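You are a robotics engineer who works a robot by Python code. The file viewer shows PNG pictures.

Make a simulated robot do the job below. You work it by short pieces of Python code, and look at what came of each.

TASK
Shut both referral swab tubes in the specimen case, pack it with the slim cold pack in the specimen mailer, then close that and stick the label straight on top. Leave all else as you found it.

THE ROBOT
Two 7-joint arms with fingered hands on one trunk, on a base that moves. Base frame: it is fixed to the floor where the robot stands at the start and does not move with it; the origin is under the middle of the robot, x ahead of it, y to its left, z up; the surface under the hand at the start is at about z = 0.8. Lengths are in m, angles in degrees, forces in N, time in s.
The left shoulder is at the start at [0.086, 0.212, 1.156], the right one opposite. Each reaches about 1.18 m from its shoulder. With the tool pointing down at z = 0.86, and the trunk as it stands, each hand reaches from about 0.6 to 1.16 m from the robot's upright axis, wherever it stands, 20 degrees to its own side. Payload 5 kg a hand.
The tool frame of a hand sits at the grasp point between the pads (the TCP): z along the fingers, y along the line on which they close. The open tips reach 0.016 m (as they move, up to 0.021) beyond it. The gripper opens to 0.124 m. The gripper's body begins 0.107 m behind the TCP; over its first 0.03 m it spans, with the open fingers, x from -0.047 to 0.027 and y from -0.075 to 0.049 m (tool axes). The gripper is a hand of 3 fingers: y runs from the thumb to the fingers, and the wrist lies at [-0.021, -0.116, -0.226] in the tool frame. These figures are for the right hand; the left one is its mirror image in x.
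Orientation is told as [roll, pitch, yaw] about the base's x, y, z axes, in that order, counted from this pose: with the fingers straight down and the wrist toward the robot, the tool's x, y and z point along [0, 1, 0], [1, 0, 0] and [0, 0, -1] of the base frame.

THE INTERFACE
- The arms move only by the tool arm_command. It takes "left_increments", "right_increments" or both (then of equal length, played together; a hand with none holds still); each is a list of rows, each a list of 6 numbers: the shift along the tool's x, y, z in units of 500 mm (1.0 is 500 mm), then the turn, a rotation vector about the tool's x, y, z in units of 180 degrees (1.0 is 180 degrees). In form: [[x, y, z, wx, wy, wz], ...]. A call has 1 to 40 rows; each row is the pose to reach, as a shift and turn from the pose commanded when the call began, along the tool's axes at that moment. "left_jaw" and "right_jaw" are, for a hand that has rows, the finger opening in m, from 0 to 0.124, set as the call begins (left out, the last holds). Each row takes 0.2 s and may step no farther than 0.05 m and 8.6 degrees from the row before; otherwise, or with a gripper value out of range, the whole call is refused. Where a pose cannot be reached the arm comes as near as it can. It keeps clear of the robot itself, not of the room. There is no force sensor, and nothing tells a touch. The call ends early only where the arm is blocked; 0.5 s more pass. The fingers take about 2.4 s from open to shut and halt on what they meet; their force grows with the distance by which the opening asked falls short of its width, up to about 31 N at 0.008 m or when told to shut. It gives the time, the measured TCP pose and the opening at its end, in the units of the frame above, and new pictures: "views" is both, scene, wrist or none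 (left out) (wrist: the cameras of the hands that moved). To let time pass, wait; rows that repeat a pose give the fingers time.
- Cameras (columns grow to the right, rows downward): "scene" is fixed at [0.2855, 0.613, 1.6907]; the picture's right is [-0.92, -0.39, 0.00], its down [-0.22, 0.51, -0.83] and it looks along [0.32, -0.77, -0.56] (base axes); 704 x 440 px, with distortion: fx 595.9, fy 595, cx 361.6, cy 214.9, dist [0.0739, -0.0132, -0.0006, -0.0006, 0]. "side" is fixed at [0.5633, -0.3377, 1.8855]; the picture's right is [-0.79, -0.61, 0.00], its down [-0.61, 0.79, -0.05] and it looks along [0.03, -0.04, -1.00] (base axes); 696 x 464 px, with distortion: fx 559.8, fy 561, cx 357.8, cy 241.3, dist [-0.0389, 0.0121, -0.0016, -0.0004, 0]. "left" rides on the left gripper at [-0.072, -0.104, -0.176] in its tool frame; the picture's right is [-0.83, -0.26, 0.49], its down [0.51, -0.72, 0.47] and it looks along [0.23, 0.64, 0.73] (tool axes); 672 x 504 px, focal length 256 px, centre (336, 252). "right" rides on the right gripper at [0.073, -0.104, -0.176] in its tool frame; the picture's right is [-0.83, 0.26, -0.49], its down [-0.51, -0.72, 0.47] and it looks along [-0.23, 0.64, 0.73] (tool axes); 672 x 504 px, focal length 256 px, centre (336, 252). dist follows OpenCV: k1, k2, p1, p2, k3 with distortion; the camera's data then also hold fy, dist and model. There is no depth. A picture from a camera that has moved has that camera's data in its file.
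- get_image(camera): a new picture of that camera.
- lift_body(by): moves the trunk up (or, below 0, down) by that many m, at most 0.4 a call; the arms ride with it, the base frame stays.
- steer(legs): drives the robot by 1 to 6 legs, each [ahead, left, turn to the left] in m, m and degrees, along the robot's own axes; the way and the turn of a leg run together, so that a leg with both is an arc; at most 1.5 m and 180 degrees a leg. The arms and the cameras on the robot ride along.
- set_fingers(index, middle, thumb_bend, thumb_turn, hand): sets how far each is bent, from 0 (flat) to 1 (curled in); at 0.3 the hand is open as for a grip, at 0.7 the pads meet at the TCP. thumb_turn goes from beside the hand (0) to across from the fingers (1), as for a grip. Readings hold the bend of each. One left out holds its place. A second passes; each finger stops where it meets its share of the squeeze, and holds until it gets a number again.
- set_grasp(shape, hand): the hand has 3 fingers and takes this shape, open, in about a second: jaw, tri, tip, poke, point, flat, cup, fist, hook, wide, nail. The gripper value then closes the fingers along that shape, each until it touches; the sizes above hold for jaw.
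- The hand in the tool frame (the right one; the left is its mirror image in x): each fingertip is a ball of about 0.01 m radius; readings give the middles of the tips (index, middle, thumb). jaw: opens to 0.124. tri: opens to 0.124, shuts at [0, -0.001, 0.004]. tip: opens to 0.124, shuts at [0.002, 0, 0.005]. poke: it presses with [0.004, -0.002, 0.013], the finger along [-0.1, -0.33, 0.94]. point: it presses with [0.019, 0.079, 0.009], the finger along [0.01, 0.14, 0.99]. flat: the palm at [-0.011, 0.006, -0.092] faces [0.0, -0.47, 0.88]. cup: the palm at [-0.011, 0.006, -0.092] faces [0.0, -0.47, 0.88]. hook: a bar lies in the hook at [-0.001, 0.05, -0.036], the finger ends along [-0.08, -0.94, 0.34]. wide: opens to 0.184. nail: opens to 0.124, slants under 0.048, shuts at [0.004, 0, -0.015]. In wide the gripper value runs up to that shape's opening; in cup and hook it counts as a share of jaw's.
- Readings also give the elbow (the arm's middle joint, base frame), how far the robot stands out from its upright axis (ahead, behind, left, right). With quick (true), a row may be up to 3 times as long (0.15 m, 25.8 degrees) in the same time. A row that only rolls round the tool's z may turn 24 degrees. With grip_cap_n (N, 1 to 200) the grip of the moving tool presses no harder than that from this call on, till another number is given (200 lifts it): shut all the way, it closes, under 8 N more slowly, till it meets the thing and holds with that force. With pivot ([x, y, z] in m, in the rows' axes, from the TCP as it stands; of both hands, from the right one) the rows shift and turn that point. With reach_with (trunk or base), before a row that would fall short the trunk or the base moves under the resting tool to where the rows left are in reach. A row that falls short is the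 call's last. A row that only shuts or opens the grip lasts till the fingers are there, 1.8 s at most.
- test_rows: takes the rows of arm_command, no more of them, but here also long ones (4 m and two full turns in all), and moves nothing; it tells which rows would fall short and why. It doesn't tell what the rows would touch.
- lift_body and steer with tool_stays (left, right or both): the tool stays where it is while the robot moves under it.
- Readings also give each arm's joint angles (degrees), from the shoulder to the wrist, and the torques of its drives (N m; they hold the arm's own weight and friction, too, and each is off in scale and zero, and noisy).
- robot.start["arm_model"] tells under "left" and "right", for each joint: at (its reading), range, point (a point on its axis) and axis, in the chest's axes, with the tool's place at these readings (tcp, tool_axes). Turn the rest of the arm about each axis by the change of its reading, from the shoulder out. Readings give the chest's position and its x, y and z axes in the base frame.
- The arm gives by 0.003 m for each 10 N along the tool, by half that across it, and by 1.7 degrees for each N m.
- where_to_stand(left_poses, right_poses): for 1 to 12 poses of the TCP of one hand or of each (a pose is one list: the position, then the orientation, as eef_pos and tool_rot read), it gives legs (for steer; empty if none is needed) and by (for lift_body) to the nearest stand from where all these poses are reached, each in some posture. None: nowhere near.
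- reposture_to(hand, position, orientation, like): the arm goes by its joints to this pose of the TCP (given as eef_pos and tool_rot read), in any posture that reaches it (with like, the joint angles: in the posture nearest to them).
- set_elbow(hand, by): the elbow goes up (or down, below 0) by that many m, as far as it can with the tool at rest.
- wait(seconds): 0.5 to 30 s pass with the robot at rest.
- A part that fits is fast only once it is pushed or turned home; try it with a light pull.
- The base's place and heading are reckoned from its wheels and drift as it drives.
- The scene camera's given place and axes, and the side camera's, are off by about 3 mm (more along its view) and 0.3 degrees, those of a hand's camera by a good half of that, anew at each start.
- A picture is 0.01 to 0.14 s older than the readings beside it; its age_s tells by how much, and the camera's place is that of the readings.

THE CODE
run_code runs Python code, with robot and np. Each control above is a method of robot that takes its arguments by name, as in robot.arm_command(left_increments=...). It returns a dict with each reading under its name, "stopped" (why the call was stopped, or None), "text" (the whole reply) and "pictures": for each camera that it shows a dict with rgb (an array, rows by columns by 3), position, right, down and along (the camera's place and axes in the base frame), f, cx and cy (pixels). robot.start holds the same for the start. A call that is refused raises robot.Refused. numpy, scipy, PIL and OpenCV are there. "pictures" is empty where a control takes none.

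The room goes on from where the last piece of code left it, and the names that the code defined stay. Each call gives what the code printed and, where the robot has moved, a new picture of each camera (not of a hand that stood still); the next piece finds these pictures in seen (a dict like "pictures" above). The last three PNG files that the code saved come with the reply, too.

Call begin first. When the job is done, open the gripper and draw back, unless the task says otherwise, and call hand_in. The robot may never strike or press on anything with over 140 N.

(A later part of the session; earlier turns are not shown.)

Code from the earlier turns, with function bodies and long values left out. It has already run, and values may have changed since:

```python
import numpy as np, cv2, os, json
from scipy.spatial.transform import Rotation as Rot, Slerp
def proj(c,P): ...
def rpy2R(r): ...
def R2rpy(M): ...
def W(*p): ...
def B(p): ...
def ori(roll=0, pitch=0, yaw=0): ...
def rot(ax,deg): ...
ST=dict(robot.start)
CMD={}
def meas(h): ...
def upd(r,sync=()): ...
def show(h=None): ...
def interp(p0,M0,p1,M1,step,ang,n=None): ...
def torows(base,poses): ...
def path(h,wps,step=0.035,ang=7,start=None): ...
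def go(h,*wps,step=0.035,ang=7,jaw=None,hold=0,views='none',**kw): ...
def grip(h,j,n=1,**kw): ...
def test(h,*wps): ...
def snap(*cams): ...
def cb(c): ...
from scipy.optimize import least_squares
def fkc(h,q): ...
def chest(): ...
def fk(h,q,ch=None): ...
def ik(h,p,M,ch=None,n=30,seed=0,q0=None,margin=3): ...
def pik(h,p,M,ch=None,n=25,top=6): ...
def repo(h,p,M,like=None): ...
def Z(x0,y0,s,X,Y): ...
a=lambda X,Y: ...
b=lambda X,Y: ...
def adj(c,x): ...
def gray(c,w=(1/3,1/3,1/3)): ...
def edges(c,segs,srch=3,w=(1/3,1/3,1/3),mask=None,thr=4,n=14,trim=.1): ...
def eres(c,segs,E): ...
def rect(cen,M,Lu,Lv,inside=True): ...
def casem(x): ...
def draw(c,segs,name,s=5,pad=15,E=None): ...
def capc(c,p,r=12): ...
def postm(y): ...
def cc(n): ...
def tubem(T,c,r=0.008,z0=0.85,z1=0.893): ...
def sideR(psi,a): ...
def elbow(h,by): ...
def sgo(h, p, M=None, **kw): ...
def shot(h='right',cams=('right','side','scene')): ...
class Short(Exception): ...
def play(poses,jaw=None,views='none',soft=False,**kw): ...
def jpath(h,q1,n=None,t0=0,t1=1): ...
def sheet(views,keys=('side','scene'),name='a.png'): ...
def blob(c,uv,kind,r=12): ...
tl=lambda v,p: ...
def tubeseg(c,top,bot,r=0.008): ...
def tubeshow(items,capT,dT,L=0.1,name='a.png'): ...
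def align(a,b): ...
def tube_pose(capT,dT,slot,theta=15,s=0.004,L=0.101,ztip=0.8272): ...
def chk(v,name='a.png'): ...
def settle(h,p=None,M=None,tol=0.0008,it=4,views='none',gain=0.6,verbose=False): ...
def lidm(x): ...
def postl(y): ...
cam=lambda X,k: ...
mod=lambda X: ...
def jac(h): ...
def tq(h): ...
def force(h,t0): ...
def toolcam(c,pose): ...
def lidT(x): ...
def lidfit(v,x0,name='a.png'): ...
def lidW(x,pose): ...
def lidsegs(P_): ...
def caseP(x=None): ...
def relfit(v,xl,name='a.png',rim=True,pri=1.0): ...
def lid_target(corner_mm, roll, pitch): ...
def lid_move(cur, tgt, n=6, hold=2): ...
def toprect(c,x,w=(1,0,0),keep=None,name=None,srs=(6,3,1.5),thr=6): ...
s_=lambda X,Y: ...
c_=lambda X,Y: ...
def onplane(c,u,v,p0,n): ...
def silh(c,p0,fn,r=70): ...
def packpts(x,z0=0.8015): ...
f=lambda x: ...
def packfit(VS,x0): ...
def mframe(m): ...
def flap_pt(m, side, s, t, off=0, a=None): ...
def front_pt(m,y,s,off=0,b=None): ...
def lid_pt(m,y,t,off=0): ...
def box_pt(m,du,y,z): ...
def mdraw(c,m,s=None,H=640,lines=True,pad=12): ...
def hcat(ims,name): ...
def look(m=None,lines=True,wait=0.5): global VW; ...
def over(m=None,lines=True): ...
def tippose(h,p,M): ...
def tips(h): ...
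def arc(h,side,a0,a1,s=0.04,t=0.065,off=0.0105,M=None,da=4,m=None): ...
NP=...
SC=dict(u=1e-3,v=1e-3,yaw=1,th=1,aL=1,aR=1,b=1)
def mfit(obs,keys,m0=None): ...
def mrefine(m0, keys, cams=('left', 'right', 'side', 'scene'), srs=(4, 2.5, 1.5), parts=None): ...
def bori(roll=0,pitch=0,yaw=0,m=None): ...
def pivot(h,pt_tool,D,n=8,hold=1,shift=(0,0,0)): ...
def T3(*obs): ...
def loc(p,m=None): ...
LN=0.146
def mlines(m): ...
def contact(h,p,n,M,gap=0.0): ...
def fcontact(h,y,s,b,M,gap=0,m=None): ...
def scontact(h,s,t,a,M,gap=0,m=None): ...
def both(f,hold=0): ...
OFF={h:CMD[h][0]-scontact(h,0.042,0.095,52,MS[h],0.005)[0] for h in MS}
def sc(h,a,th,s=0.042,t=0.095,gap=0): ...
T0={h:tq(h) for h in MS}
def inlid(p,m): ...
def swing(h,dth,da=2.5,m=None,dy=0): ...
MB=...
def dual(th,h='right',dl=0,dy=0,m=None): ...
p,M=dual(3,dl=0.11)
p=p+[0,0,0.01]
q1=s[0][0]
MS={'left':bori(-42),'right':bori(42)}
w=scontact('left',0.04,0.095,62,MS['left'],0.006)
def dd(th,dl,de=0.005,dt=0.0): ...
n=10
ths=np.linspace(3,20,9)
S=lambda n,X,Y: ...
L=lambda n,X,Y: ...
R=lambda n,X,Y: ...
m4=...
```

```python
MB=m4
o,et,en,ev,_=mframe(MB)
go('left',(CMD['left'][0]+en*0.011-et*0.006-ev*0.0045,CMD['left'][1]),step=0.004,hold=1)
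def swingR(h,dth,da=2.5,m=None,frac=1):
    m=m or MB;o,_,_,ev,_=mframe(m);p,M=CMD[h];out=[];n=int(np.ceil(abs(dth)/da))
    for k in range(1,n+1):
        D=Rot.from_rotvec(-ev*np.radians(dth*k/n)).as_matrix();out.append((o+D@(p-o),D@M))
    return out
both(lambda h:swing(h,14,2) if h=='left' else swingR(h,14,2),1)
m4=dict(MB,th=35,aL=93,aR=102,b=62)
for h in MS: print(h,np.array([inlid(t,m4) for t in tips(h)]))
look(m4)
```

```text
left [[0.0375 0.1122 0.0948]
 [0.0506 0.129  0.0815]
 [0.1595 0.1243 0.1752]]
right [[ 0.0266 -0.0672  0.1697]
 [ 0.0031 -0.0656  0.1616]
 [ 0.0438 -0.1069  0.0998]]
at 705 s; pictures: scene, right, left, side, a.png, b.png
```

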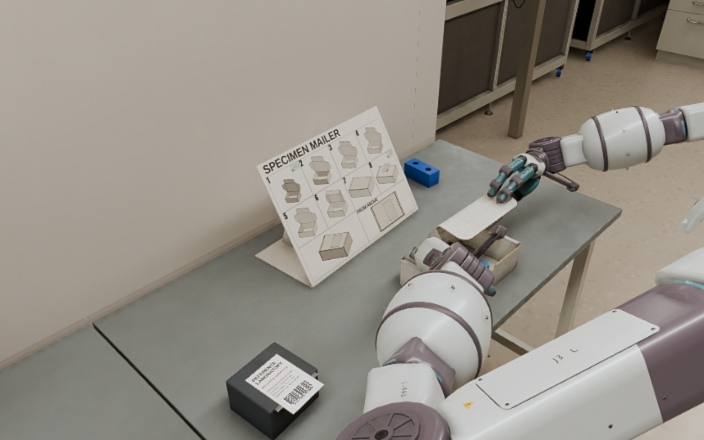

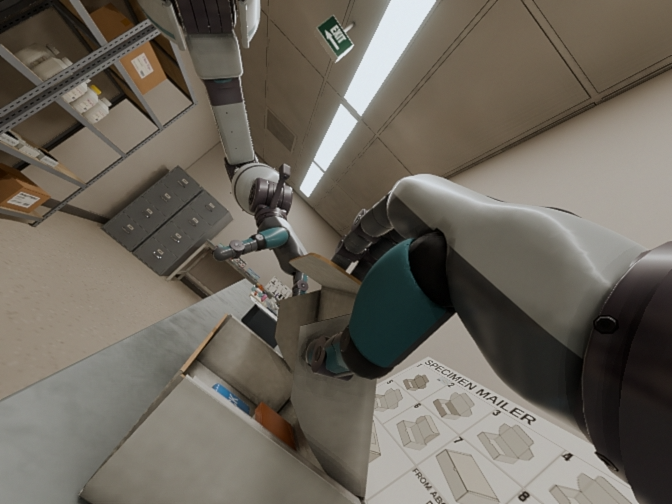

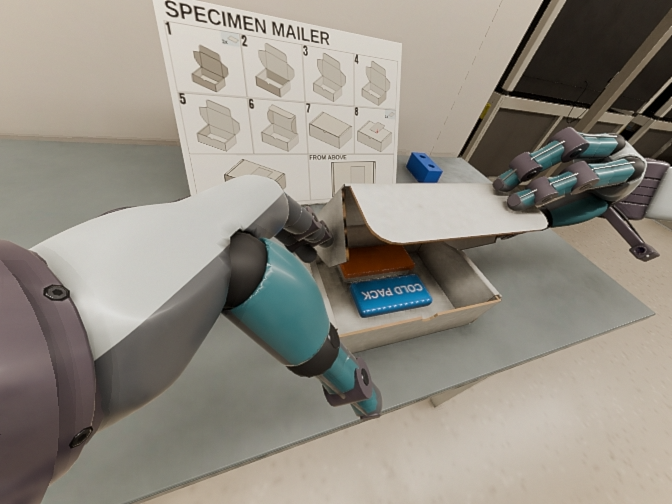

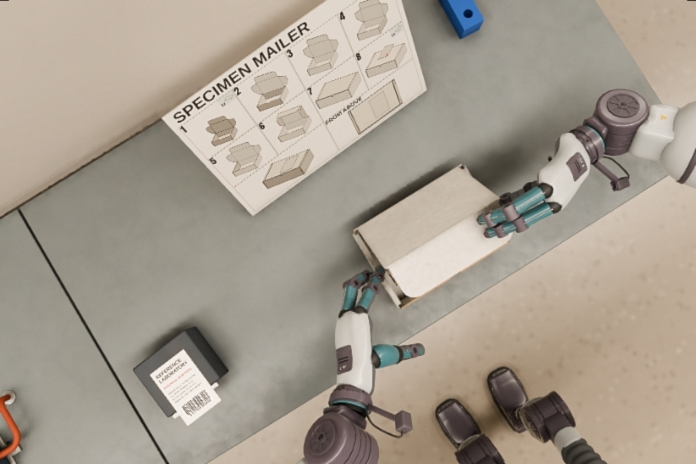

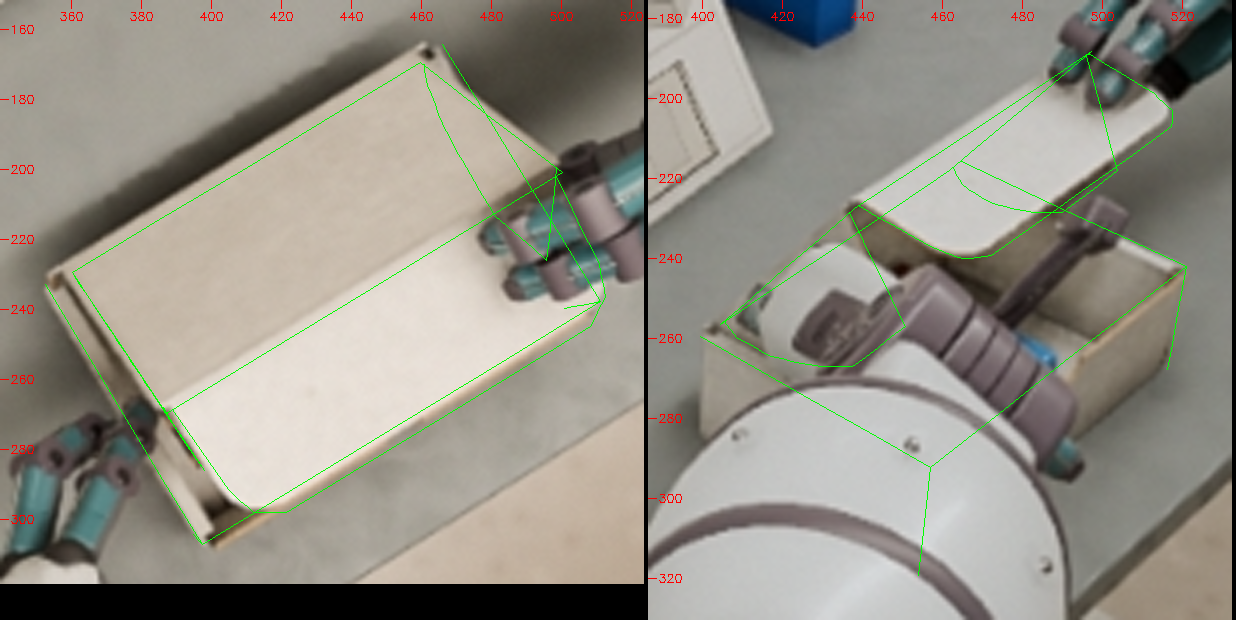

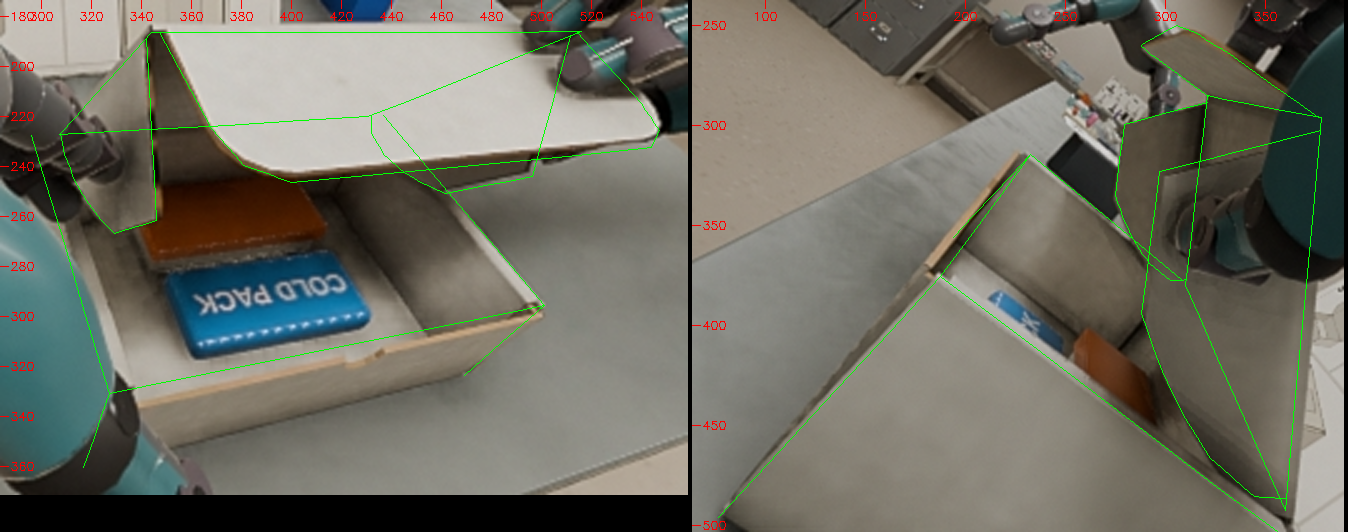

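```python
both(lambda h:swing(h,15,2) if h=='left' else swingR(h,16,2),2)
m4=dict(MB,th=51,aL=93,aR=102,b=62)
for h in MS: print(h,np.array([inlid(t,m4) for t in tips(h)]))
look(m4)
```

```text
left [[0.0496 0.112  0.1049]
 [0.0518 0.1311 0.0849]
 [0.1307 0.1264 0.205 ]]
right [[ 0.0249 -0.065   0.168 ]
 [ 0.0019 -0.0641  0.159 ]
 [ 0.0425 -0.1063  0.0976]]
at 708 s; pictures: scene, right, left, side, a.png, b.png
```

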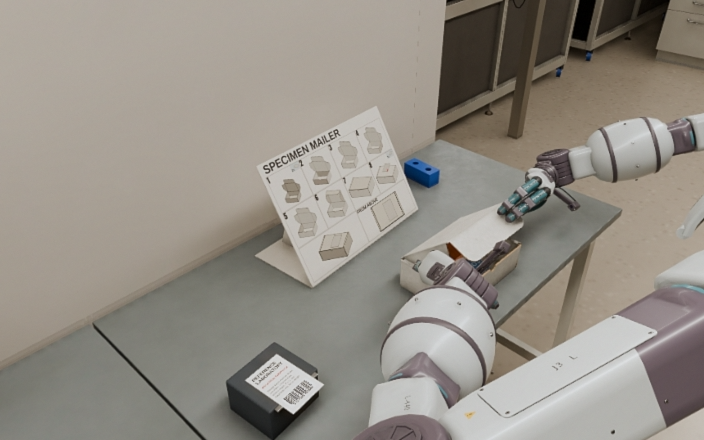

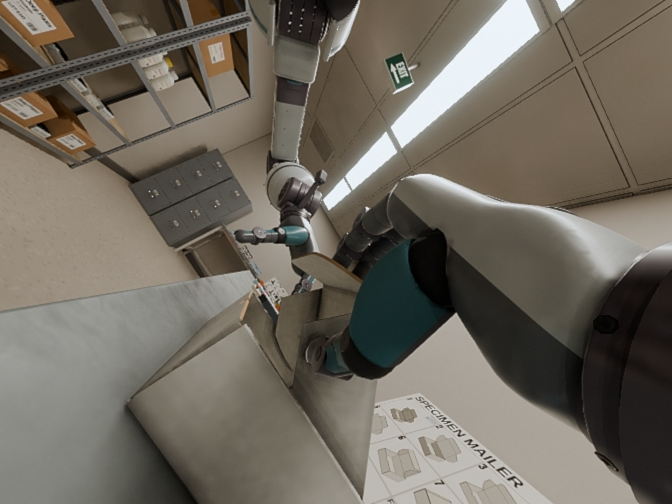

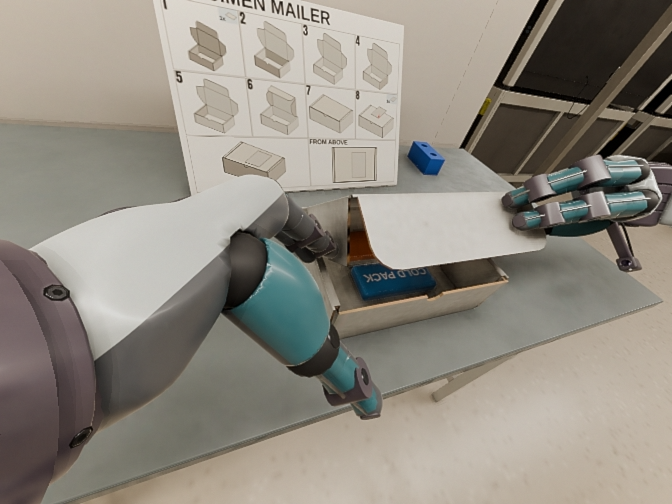

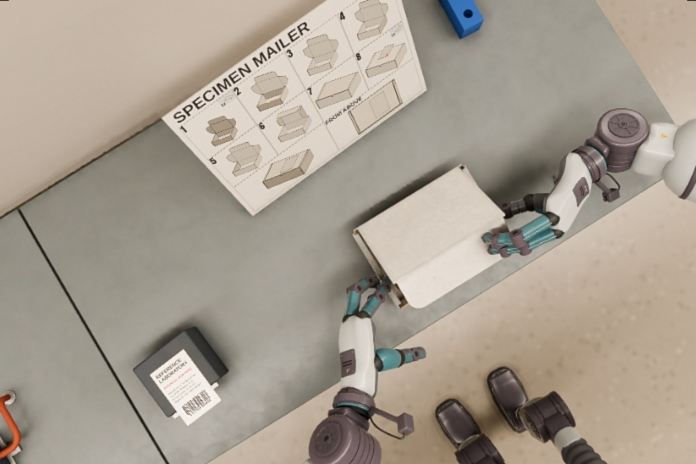

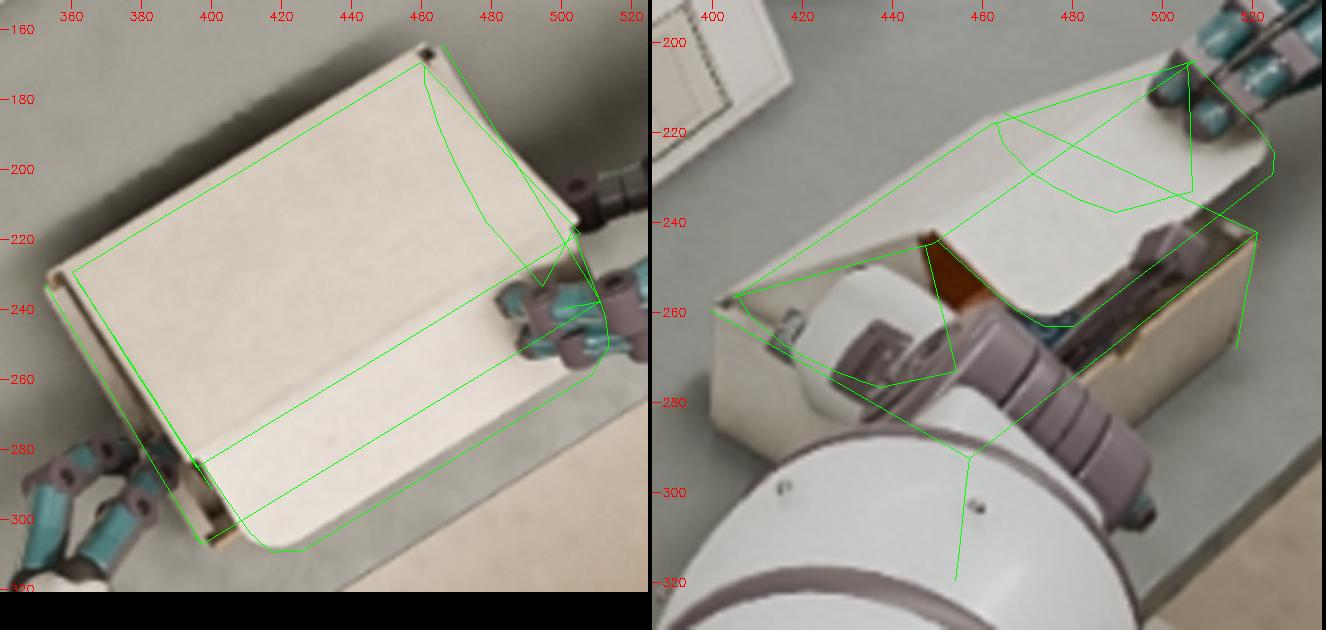

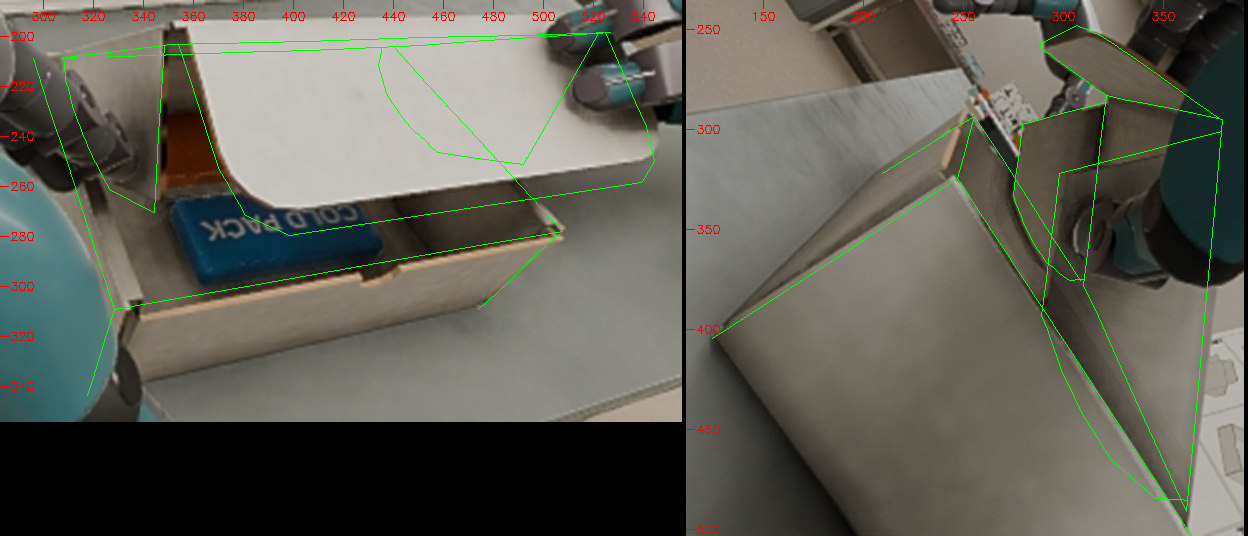

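```python
MB.update(th=49.5,aL=89,aR=102,b=58)
o,et,en,ev,_=mframe(MB)
go('left',(CMD['left'][0]+ev*0.02+[0,0,0.004],CMD['left'][1]),step=0.007)
go('left',(CMD['left'][0]+ev*0.03+[0.02,0,0.05],CMD['left'][1]),jaw=0.058,hold=4)
print(ST['left_fingertips'])
RT58=np.array(ST['left_fingertips'])
def roof(th,b,s=0.046,y=0.01,gT=0,gF=0,roll=0,yaw=0,m=None):
    m=dict(m or MB,th=th,b=b);o,et,en,ev,Mz=mframe(m)
    T=front_pt(m,y,s,0.0115+gT)
    def pose(pi):
        M=Mz@rot('z',yaw)@rot('y',pi)@ori(roll);return T-M@RT58[2],M
    def f(pi):
        p,M=pose(pi);return (-(RT58[:2]@M.T+p-o)@en).min()-0.0115-gF
    from scipy.optimize import brentq
    pi=brentq(f,-45,35);p,M=pose(pi)
    roof.info=(round(pi,1),((RT58[:2]@M.T+p-o)@et).round(3));return p,M
for th,b in [(50,58),(52,80),(55,102),(62,102),(68,100)]:
    p,M=roof(th,b);print(th,b,p,R2rpy(M).round(0),roof.info);pik('left',p,M,top=2)
print(ST['left_joint angles'],robot.start['arm_model']['left'].keys() if hasattr(robot.start['arm_model']['left'],'keys') else '')
look(MB)
```

```text
[[-0.0073, 0.037, 0.0056], [0.0166, 0.0396, 0.0057], [0.0, -0.0401, 0.0041]]
50 58 [ 0.586  -0.2393  0.9701] [ 0.  4. -0.] (3.7, array([0.117, 0.115]))
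   [ 128.   28. -118.  126.   54.  -72.  108.] margin 18 elb [0.49 0.19 1.39]
   [ 94.  33. -82. 126.  42. -97.  87.] margin 18 elb [0.46 0.22 1.16]
52 80 [ 0.587  -0.2393  0.9556] [-0. -8. -0.] (-8.4, array([0.111, 0.109]))
   [ 135.   19. -131.  131.   39.  -73.  127.] margin 13 elb [0.5  0.13 1.44]
   [ 95.  33. -91. 131.  27. -96.  93.] margin 13 elb [0.46 0.23 1.16]
55 102 [ 0.5942 -0.2394  0.9388] [  0. -16.  -0.] (-15.9, array([0.098, 0.096]))
   [ 124.   23. -125.  131.   27.  -85.  124.] margin 13 elb [0.51 0.15 1.35]
   [ 87.  33. -89. 131.  12. -97.  90.] margin 13 elb [0.44 0.23 1.11]
62 102 [ 0.5876 -0.2393  0.9249] [ -0. -23.  -0.] (-22.9, array([0.098, 0.096]))
   [ 112.   26. -120.  132.   13.  -95.  119.] margin 12 elb [0.5  0.17 1.26]
   [ 66.  31. -74. 132.  -8. -97.  75.] margin 12 elb [0.36 0.21 0.98]
68 100 [ 0.5819 -0.2393  0.913 ] [  0. -29.  -0.] (-28.8, array([0.099, 0.098]))
   [  99.   29. -112.  132.   -2. -101.  109.] margin 12 elb [0.48 0.2  1.17]
   [ 62.  32. -76. 132. -18. -95.  76.] margin 12 elb [0.34 0.22 0.96]
[88.0, 75.7, -88.7, 132.7, 43.2, -27.7, 89.0] dict_keys(['at', 'range', 'point', 'axis', 'slides', 'tcp', 'tool_axes'])
at 711 s; pictures: scene, left, side, a.png, b.png
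```

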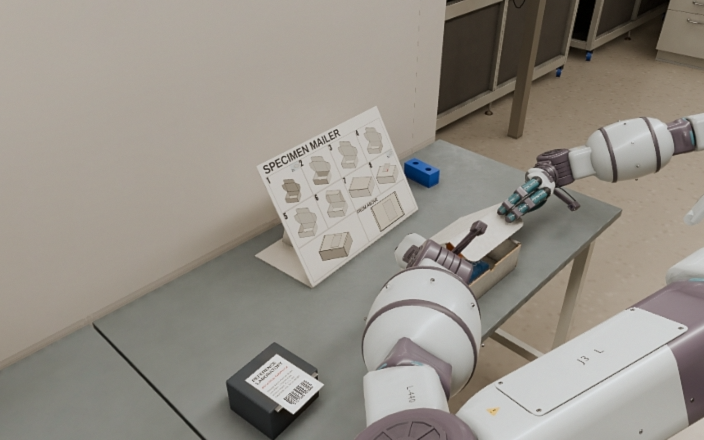

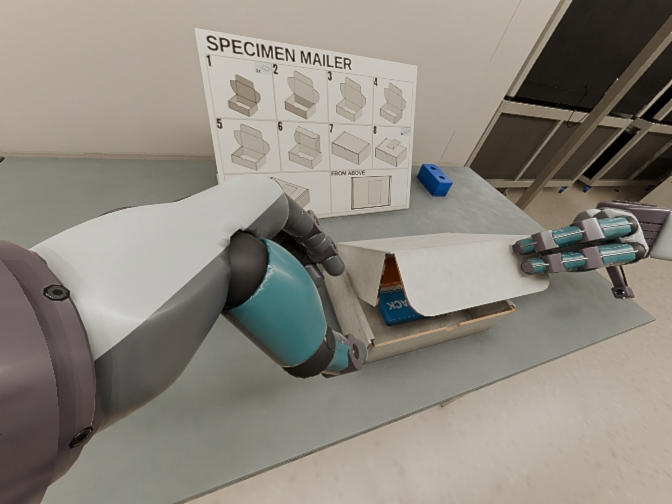

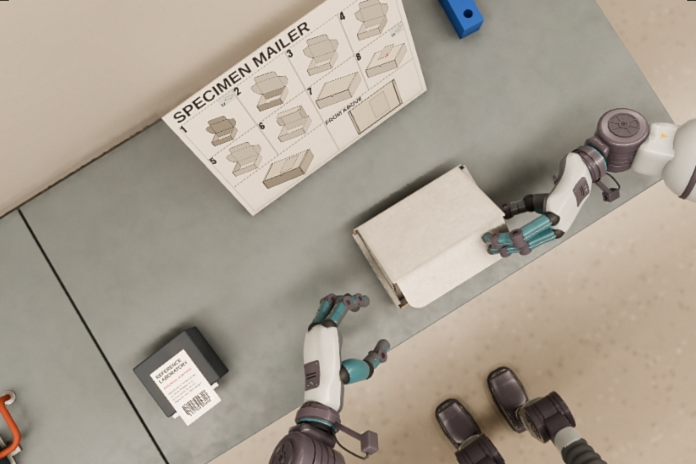

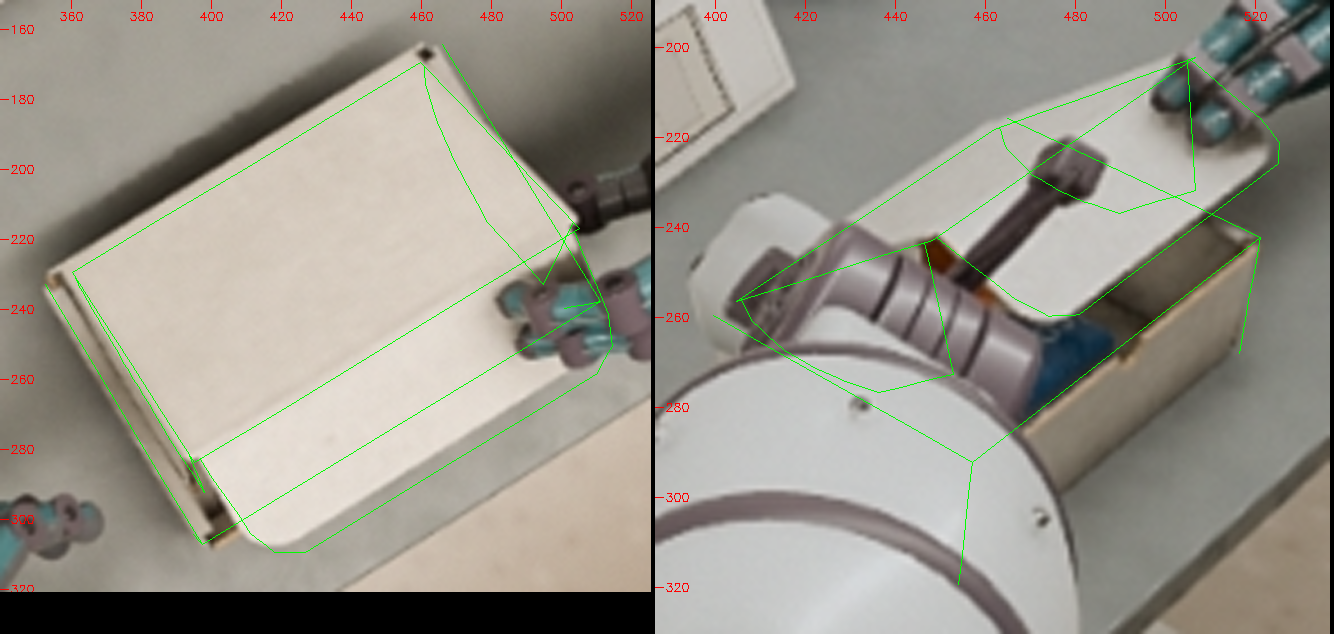

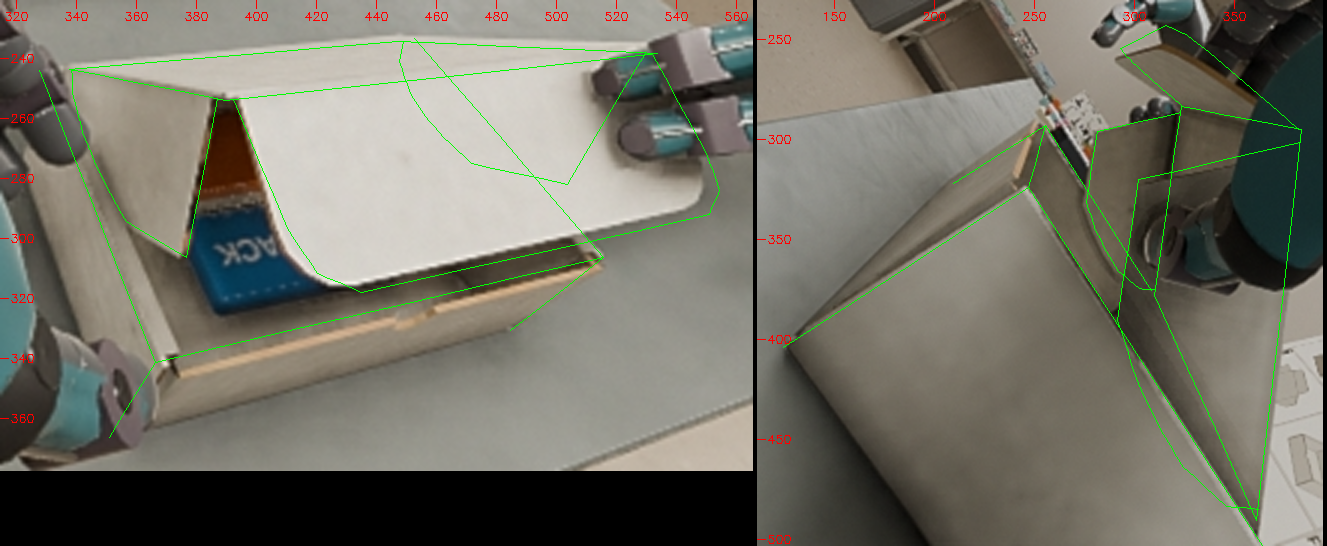

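```python
MB['b']=61
kw=dict(roll=-12,y=0.015,s=0.044)
p,M=roof(49.5,61,gT=0.006,gF=0.006,**kw)
w=[(CMD['left'][0]+[0.01,-0.0,0.06],bori(-30)),(p+[0,0.04,0.055],M),(p+[0,0,0.02],M)]
r=test('left',*w,*[roof(th,b,**kw) for th,b in [(50,58),(52,80),(55,102),(62,102),(68,100)]])
if 'every row' in r['text']:
    go('left',*w,step=0.03);sgo('left',p,M,step=0.01);OFF['left']=CMD['left'][0]-p;print(OFF)
print(np.array([inlid(t,MB) for t in tips('left')]))
look(MB)
```

```text
every row is in reach
left fingertips at the last pose, as now bent (base frame): [[0.491, -0.449, 0.93], [0.501, -0.428, 0.925], [0.429, -0.416, 0.894]]
left at [ 0.5866 -0.2338  0.9775] off [-0.  -0.3 -0. ] deg 0.22 elb [0.44 0.28 1.21] q [101.9, 40.8, -90.8, 131.0, 41.1, -79.7, 97.5]
{'left': array([-0.0006,  0.0007, -0.0013]), 'right': array([ 0.0013, -0.0001,  0.0003])}
[[-0.0218  0.0074  0.1229]
 [-0.0164  0.0301  0.1201]
 [ 0.03    0.0146  0.1827]]
at 717 s; pictures: scene, left, side, a.png, b.png
```

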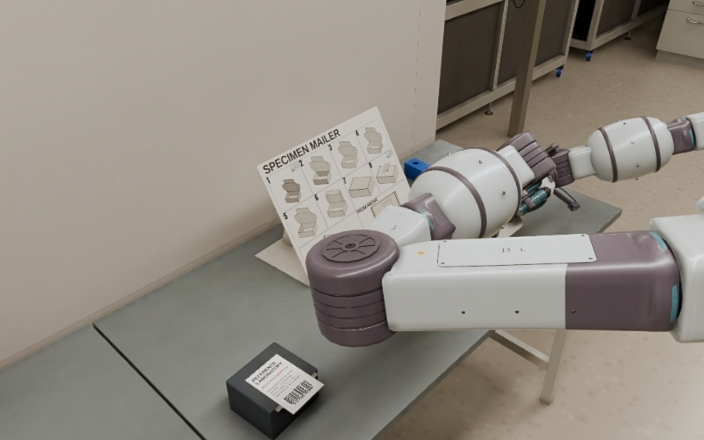

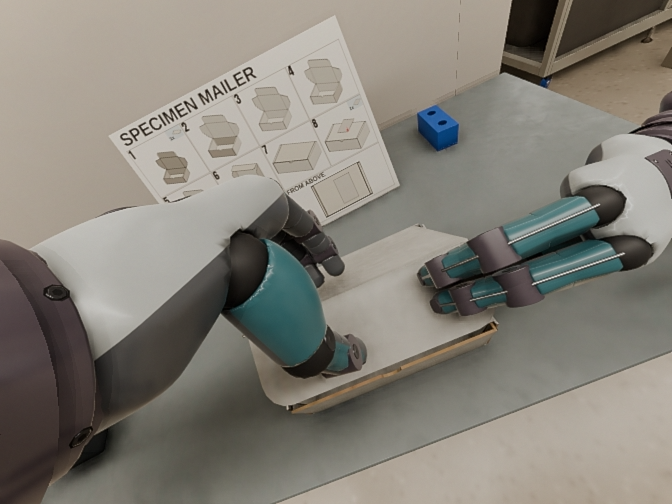

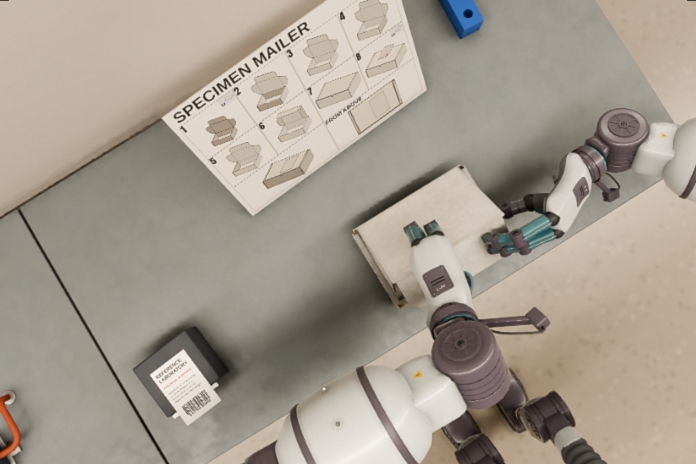

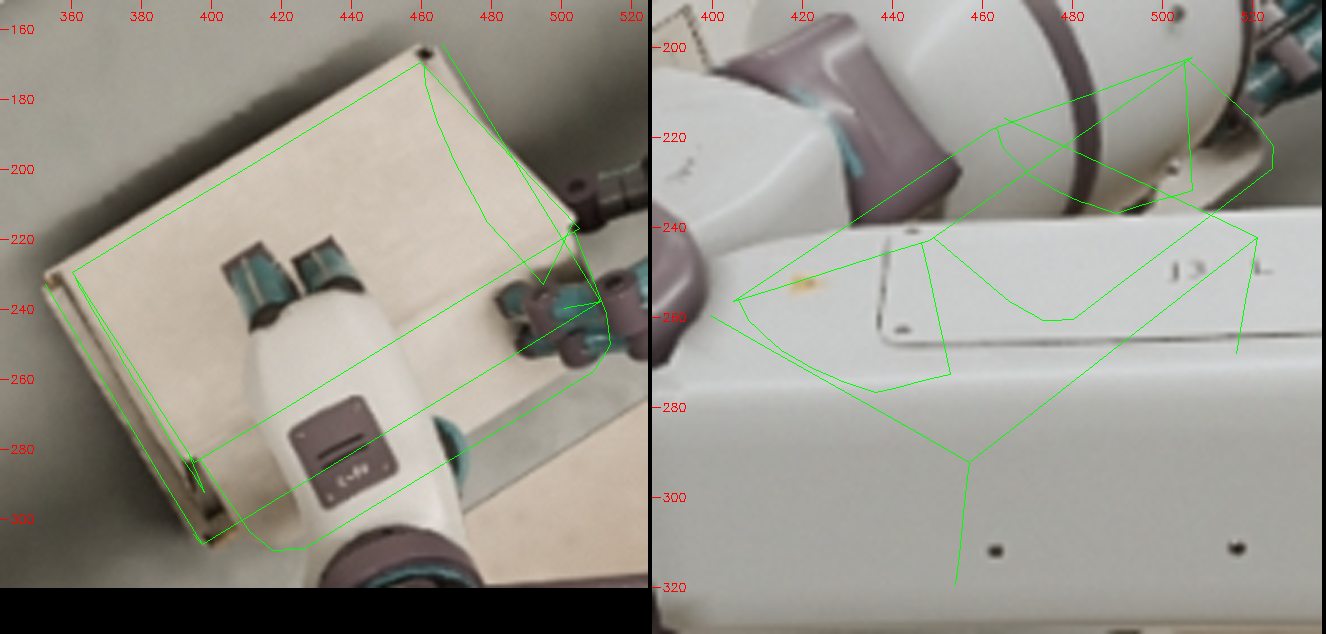

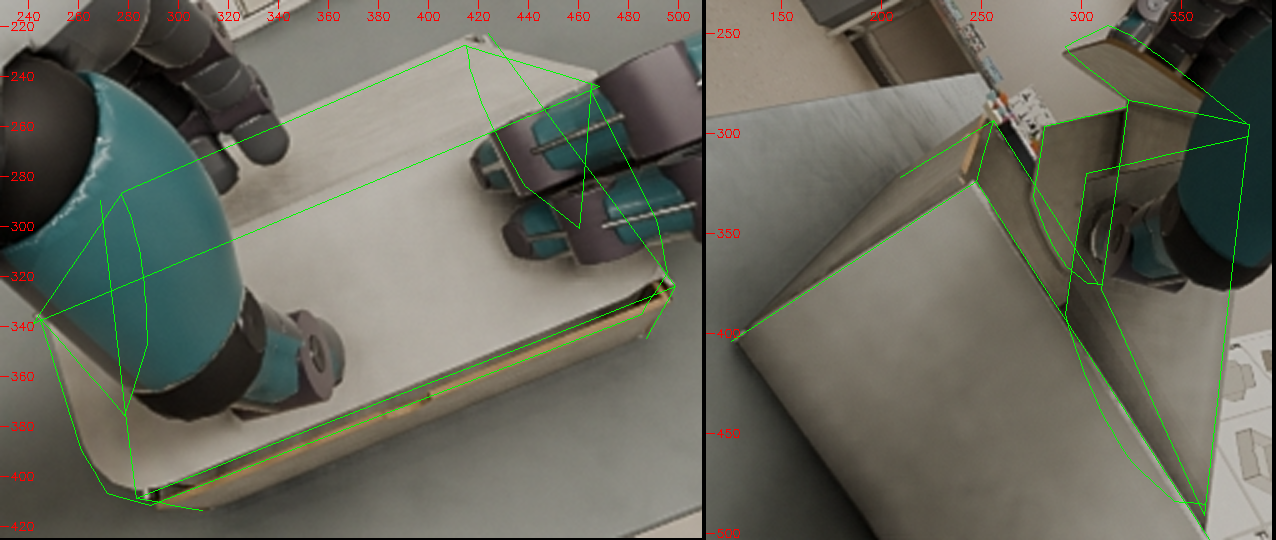

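```python
def rf(th,b,**k):
    p,M=roof(th,b,**dict(kw,**k));return(p+OFF['left'],M)
go('left',rf(50.5,63),step=0.003,hold=1)
o,et,en,ev,_=mframe(MB)
pr,Mr=CMD['right']
go('right',(pr+et*0.008+[0,0,0.002]-ev*0.01,Mr),(pr+et*0.012+[0,0,0.004]-ev*0.07,Mr),step=0.008,hold=1)
T0['left']=tq('left')
play({'left':[rf(th,b) for th,b in zip(np.linspace(50.5,53,9),np.linspace(63,86,9))]+[rf(53,86)]})
print(force('left',T0['left']))
look(dict(MB,th=53,b=86,aR=89))
```

```text
[-0.7066  0.7861 -0.7491]
at 724 s; pictures: scene, right, left, side, a.png, b.png
```

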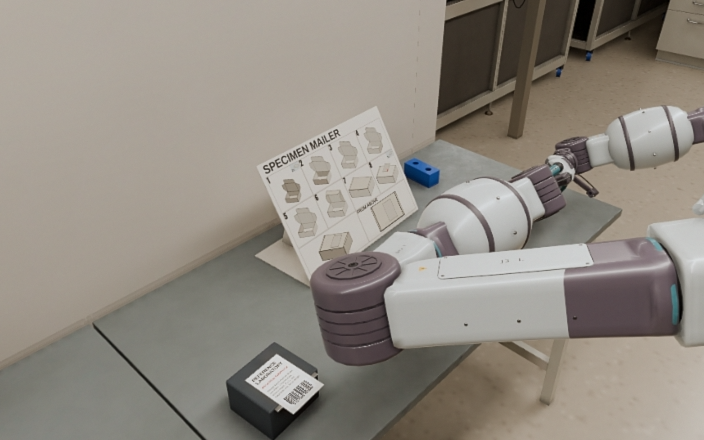

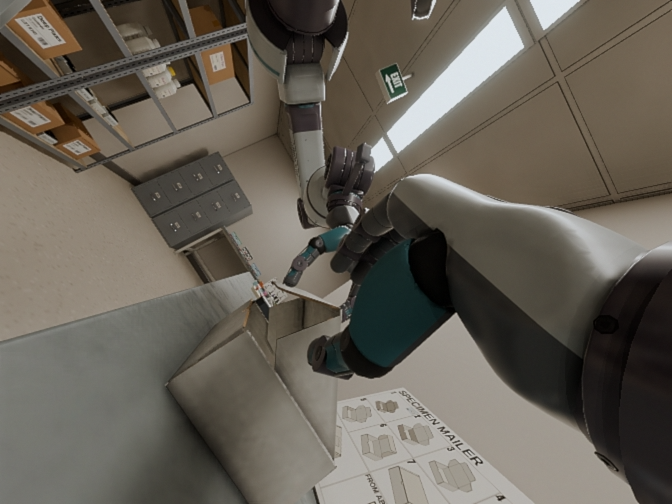

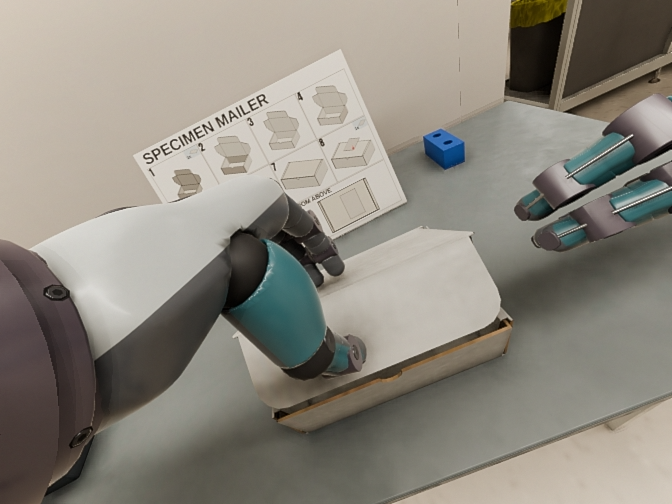

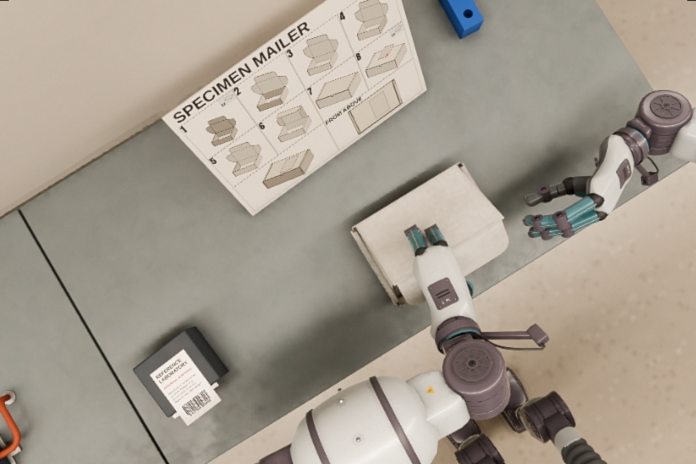

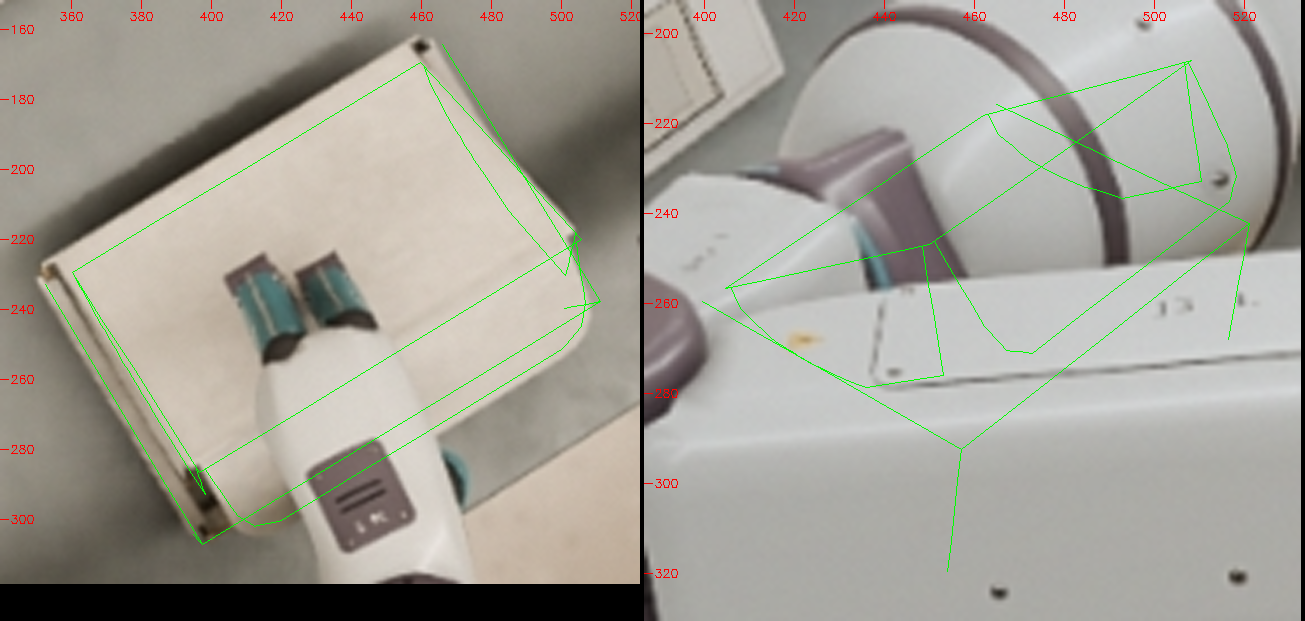

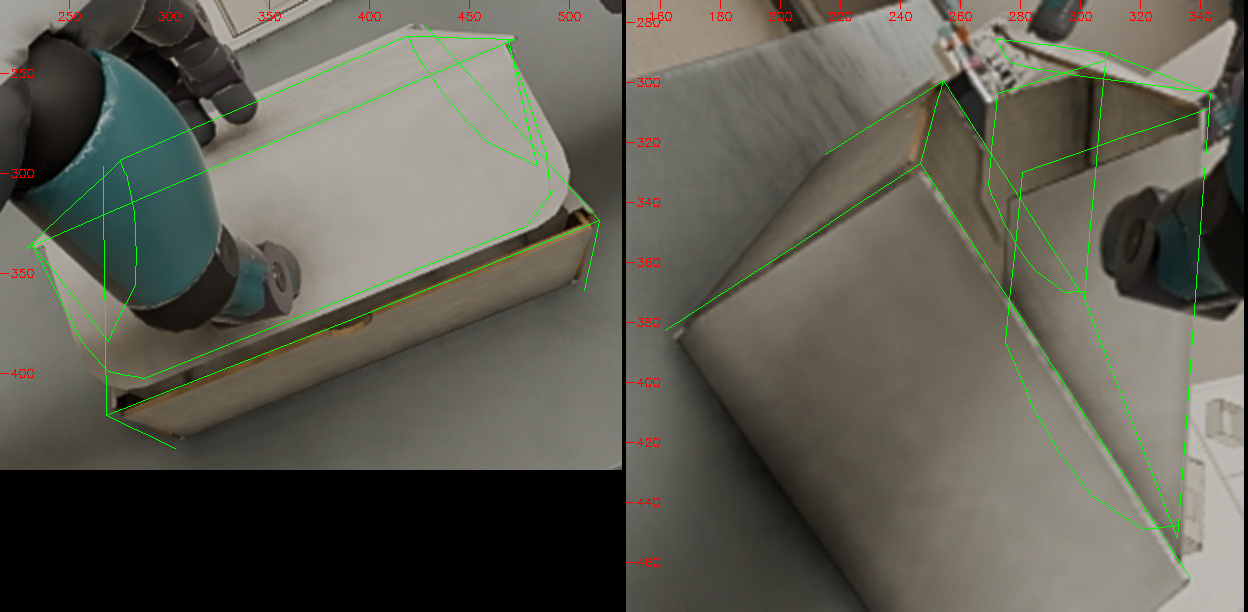

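```python
SC['fw']=0.001;MB.setdefault('fw',0.068)
LNS={'tip':lambda m:(front_pt(m,0.08,m['fw']),front_pt(m,-0.08,m['fw'])),'crease':lambda m:(lid_pt(m,0.1,LN),lid_pt(m,-0.1,LN))}
def mfit(obs,keys,m0=None):
    m0=dict(m0 or MB);mk=lambda x:dict(m0,**dict(zip(keys,map(float,x))))
    def one(m,k,n,u,v):
        if n in LNS:
            a,b=LNS[n](m);q=proj(VW[k],np.linspace(a,b,30));i=min(np.argmin(np.linalg.norm(q-[u,v],axis=1)),28);d=q[i+1]-q[i];d/=np.linalg.norm(d);return [d[0]*(v-q[i,1])-d[1]*(u-q[i,0])]
        return proj(VW[k],NP[n](m))[0]-[u,v]
    f=lambda x:np.concatenate([one(mk(x),*o) for o in obs])
    s=least_squares(f,[m0[k] for k in keys],x_scale=[SC[k] for k in keys],loss='soft_l1');m=mk(s.x);print({k:round(x,4) for k,x in m.items()},s.fun.round(0));return m
def zr(k,m):
    c=VW[k];uv=proj(c,np.vstack(mlines(m)));h_,w_=c['rgb'].shape[:2]
    x0,y0=np.maximum(uv.min(0)-12,0).astype(int);x1,y1=np.minimum(uv.max(0)+12,[w_,h_]).astype(int)
    s=max(1,round(min(640/(y1-y0),760/(x1-x0))*2-.49)/2);return x0,y0,s,int((x1-x0)*s)+4
def pickers(m):
    global S,SCN,L,R
    a,b,c,d=[zr(k,m) for k in('side','scene','left','right')]
    S=lambda n,X,Y:('side',n,*Z(*a[:3],X,Y));SCN=lambda n,X,Y:('scene',n,*Z(*b[:3],X-a[3],Y));L=lambda n,X,Y:('left',n,*Z(*c[:3],X,Y));R=lambda n,X,Y:('right',n,*Z(*d[:3],X-c[3],Y))
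    print(a,b,c,d)
pickers(dict(MB,th=53,b=86,aR=89))
m5=mfit([R('FR',921,174),R('tR',1008,199),R('lR',1208,106),R('tL',990,102),R('RR',1190,581),L('lL',42,243),L('lR',514,37),L('FL',107,408),L('FR',594,215),L('tip',170,384),L('tip',535,222),S('RL',38,277),S('lL',192,468),S('lR',575,233),S('FL',196,540),S('tip',470,420),S('tip',550,372),R('tip',998,33)],['u','v','yaw','th','b','fw'],dict(MB,th=54,b=76,aR=89))
print(np.array([inlid(t,m5) for t in tips('left')]));over(m5)
```

```text
(np.int64(340), np.int64(152), 3.5, 644) (np.int64(387), np.int64(193), 4.5, 661) (np.int64(216), np.int64(214), 2.0, 626) (np.int64(149), np.int64(273), 3.0, 622)
{'u': 0.7087, 'v': -0.2503, 'yaw': -0.3087, 'th': 54.343, 'aL': 89, 'aR': 89, 'b': 76.9513, 'fw': 0.0692} [ 2.  0.  4. -4. -0. -1.  2. -0.  3.  3. -5.  2. -1.  2.  0. -0.  0. -1.  2. -6.  1.  0.  2.  0.  1.  1.  1. -1.  0.  0.  0.]
[[-0.0136  0.0079  0.1104]
 [-0.0105  0.0309  0.108 ]
 [ 0.0422  0.0158  0.1667]]
at 724 s; pictures: a.png, b.png
```

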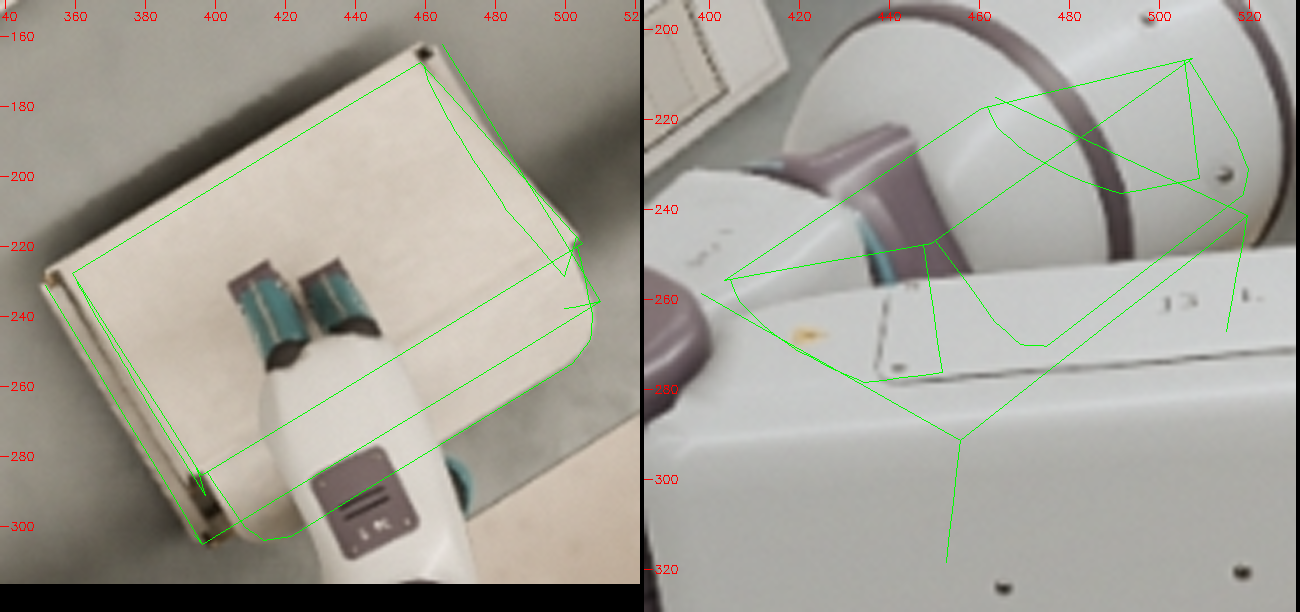

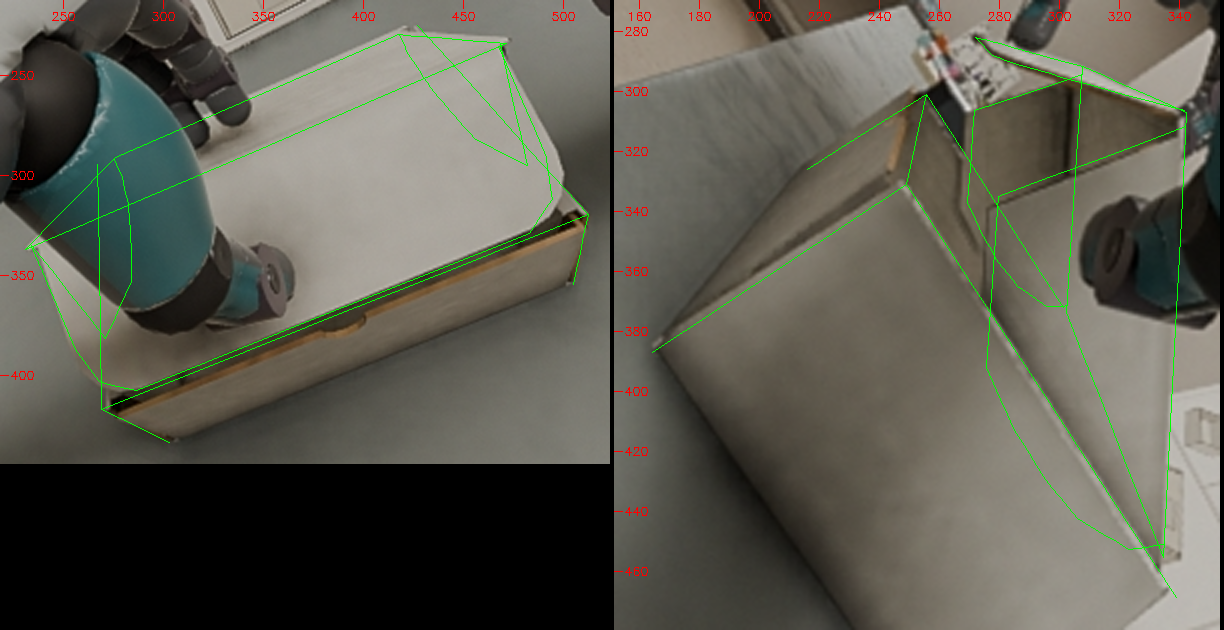

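```python
MB=m5
Mz=mframe(MB)[4]
Ms=Mz@rot('z',100)@ori(0,-40,0)
print(Ms.round(2))
ti=np.array([0.008,0.012,0.005])
stop=lambda du,y=0.01,z=0.858:(box_pt(MB,du,y,z)-Ms@ti,Ms)
w=[(box_pt(MB,-0.03,-0.19,0.95),Ms),stop(0.045,-0.17,0.90),stop(0.04,-0.03,0.868),stop(0.026)]
pik('right',*stop(0.015),top=3)
r=test('right',*w)
if 'every row' in r['text']:
    go('right',w[0],jaw=0.004,step=0.02,hold=3);go('right',*w[1:3],step=0.025);sgo('right',*w[3],step=0.015)
    print(np.array([loc(t) for t in tips('right')]))
look(MB)
```

```text
[[-0.99 -0.13 -0.11]
 [-0.17  0.76  0.63]
 [ 0.    0.64 -0.77]]
   [ 86.  36. -84.  68. -23.  64.  76.] margin 51 elb [ 0.43 -0.68  1.1 ]
   [ 69.  30. -52.  68. -51.  73.  90.] margin 42 elb [ 0.39 -0.65  1.  ]
   [ 66.  28. -45.  68. 123. -76. -88.] margin 39 elb [ 0.38 -0.63  0.98]
every row is in reach
right fingertips at the last pose, as now bent (base frame): [[0.602, -0.465, 0.877], [0.625, -0.47, 0.877], [0.598, -0.53, 0.825]]
right at [ 0.7454 -0.2515  0.8539] off [ 0.7 -0.1 -0.2] deg 0.28 elb [ 0.44 -0.67  1.11] q [88.3, 34.4, -88.8, 65.0, -18.9, 64.0, 73.9]
[[ 0.0269  0.0094  0.8573]
 [ 0.0494  0.0129  0.8584]
 [ 0.0384 -0.0089  0.8437]]
at 732 s; pictures: scene, right, side, a.png, b.png
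```

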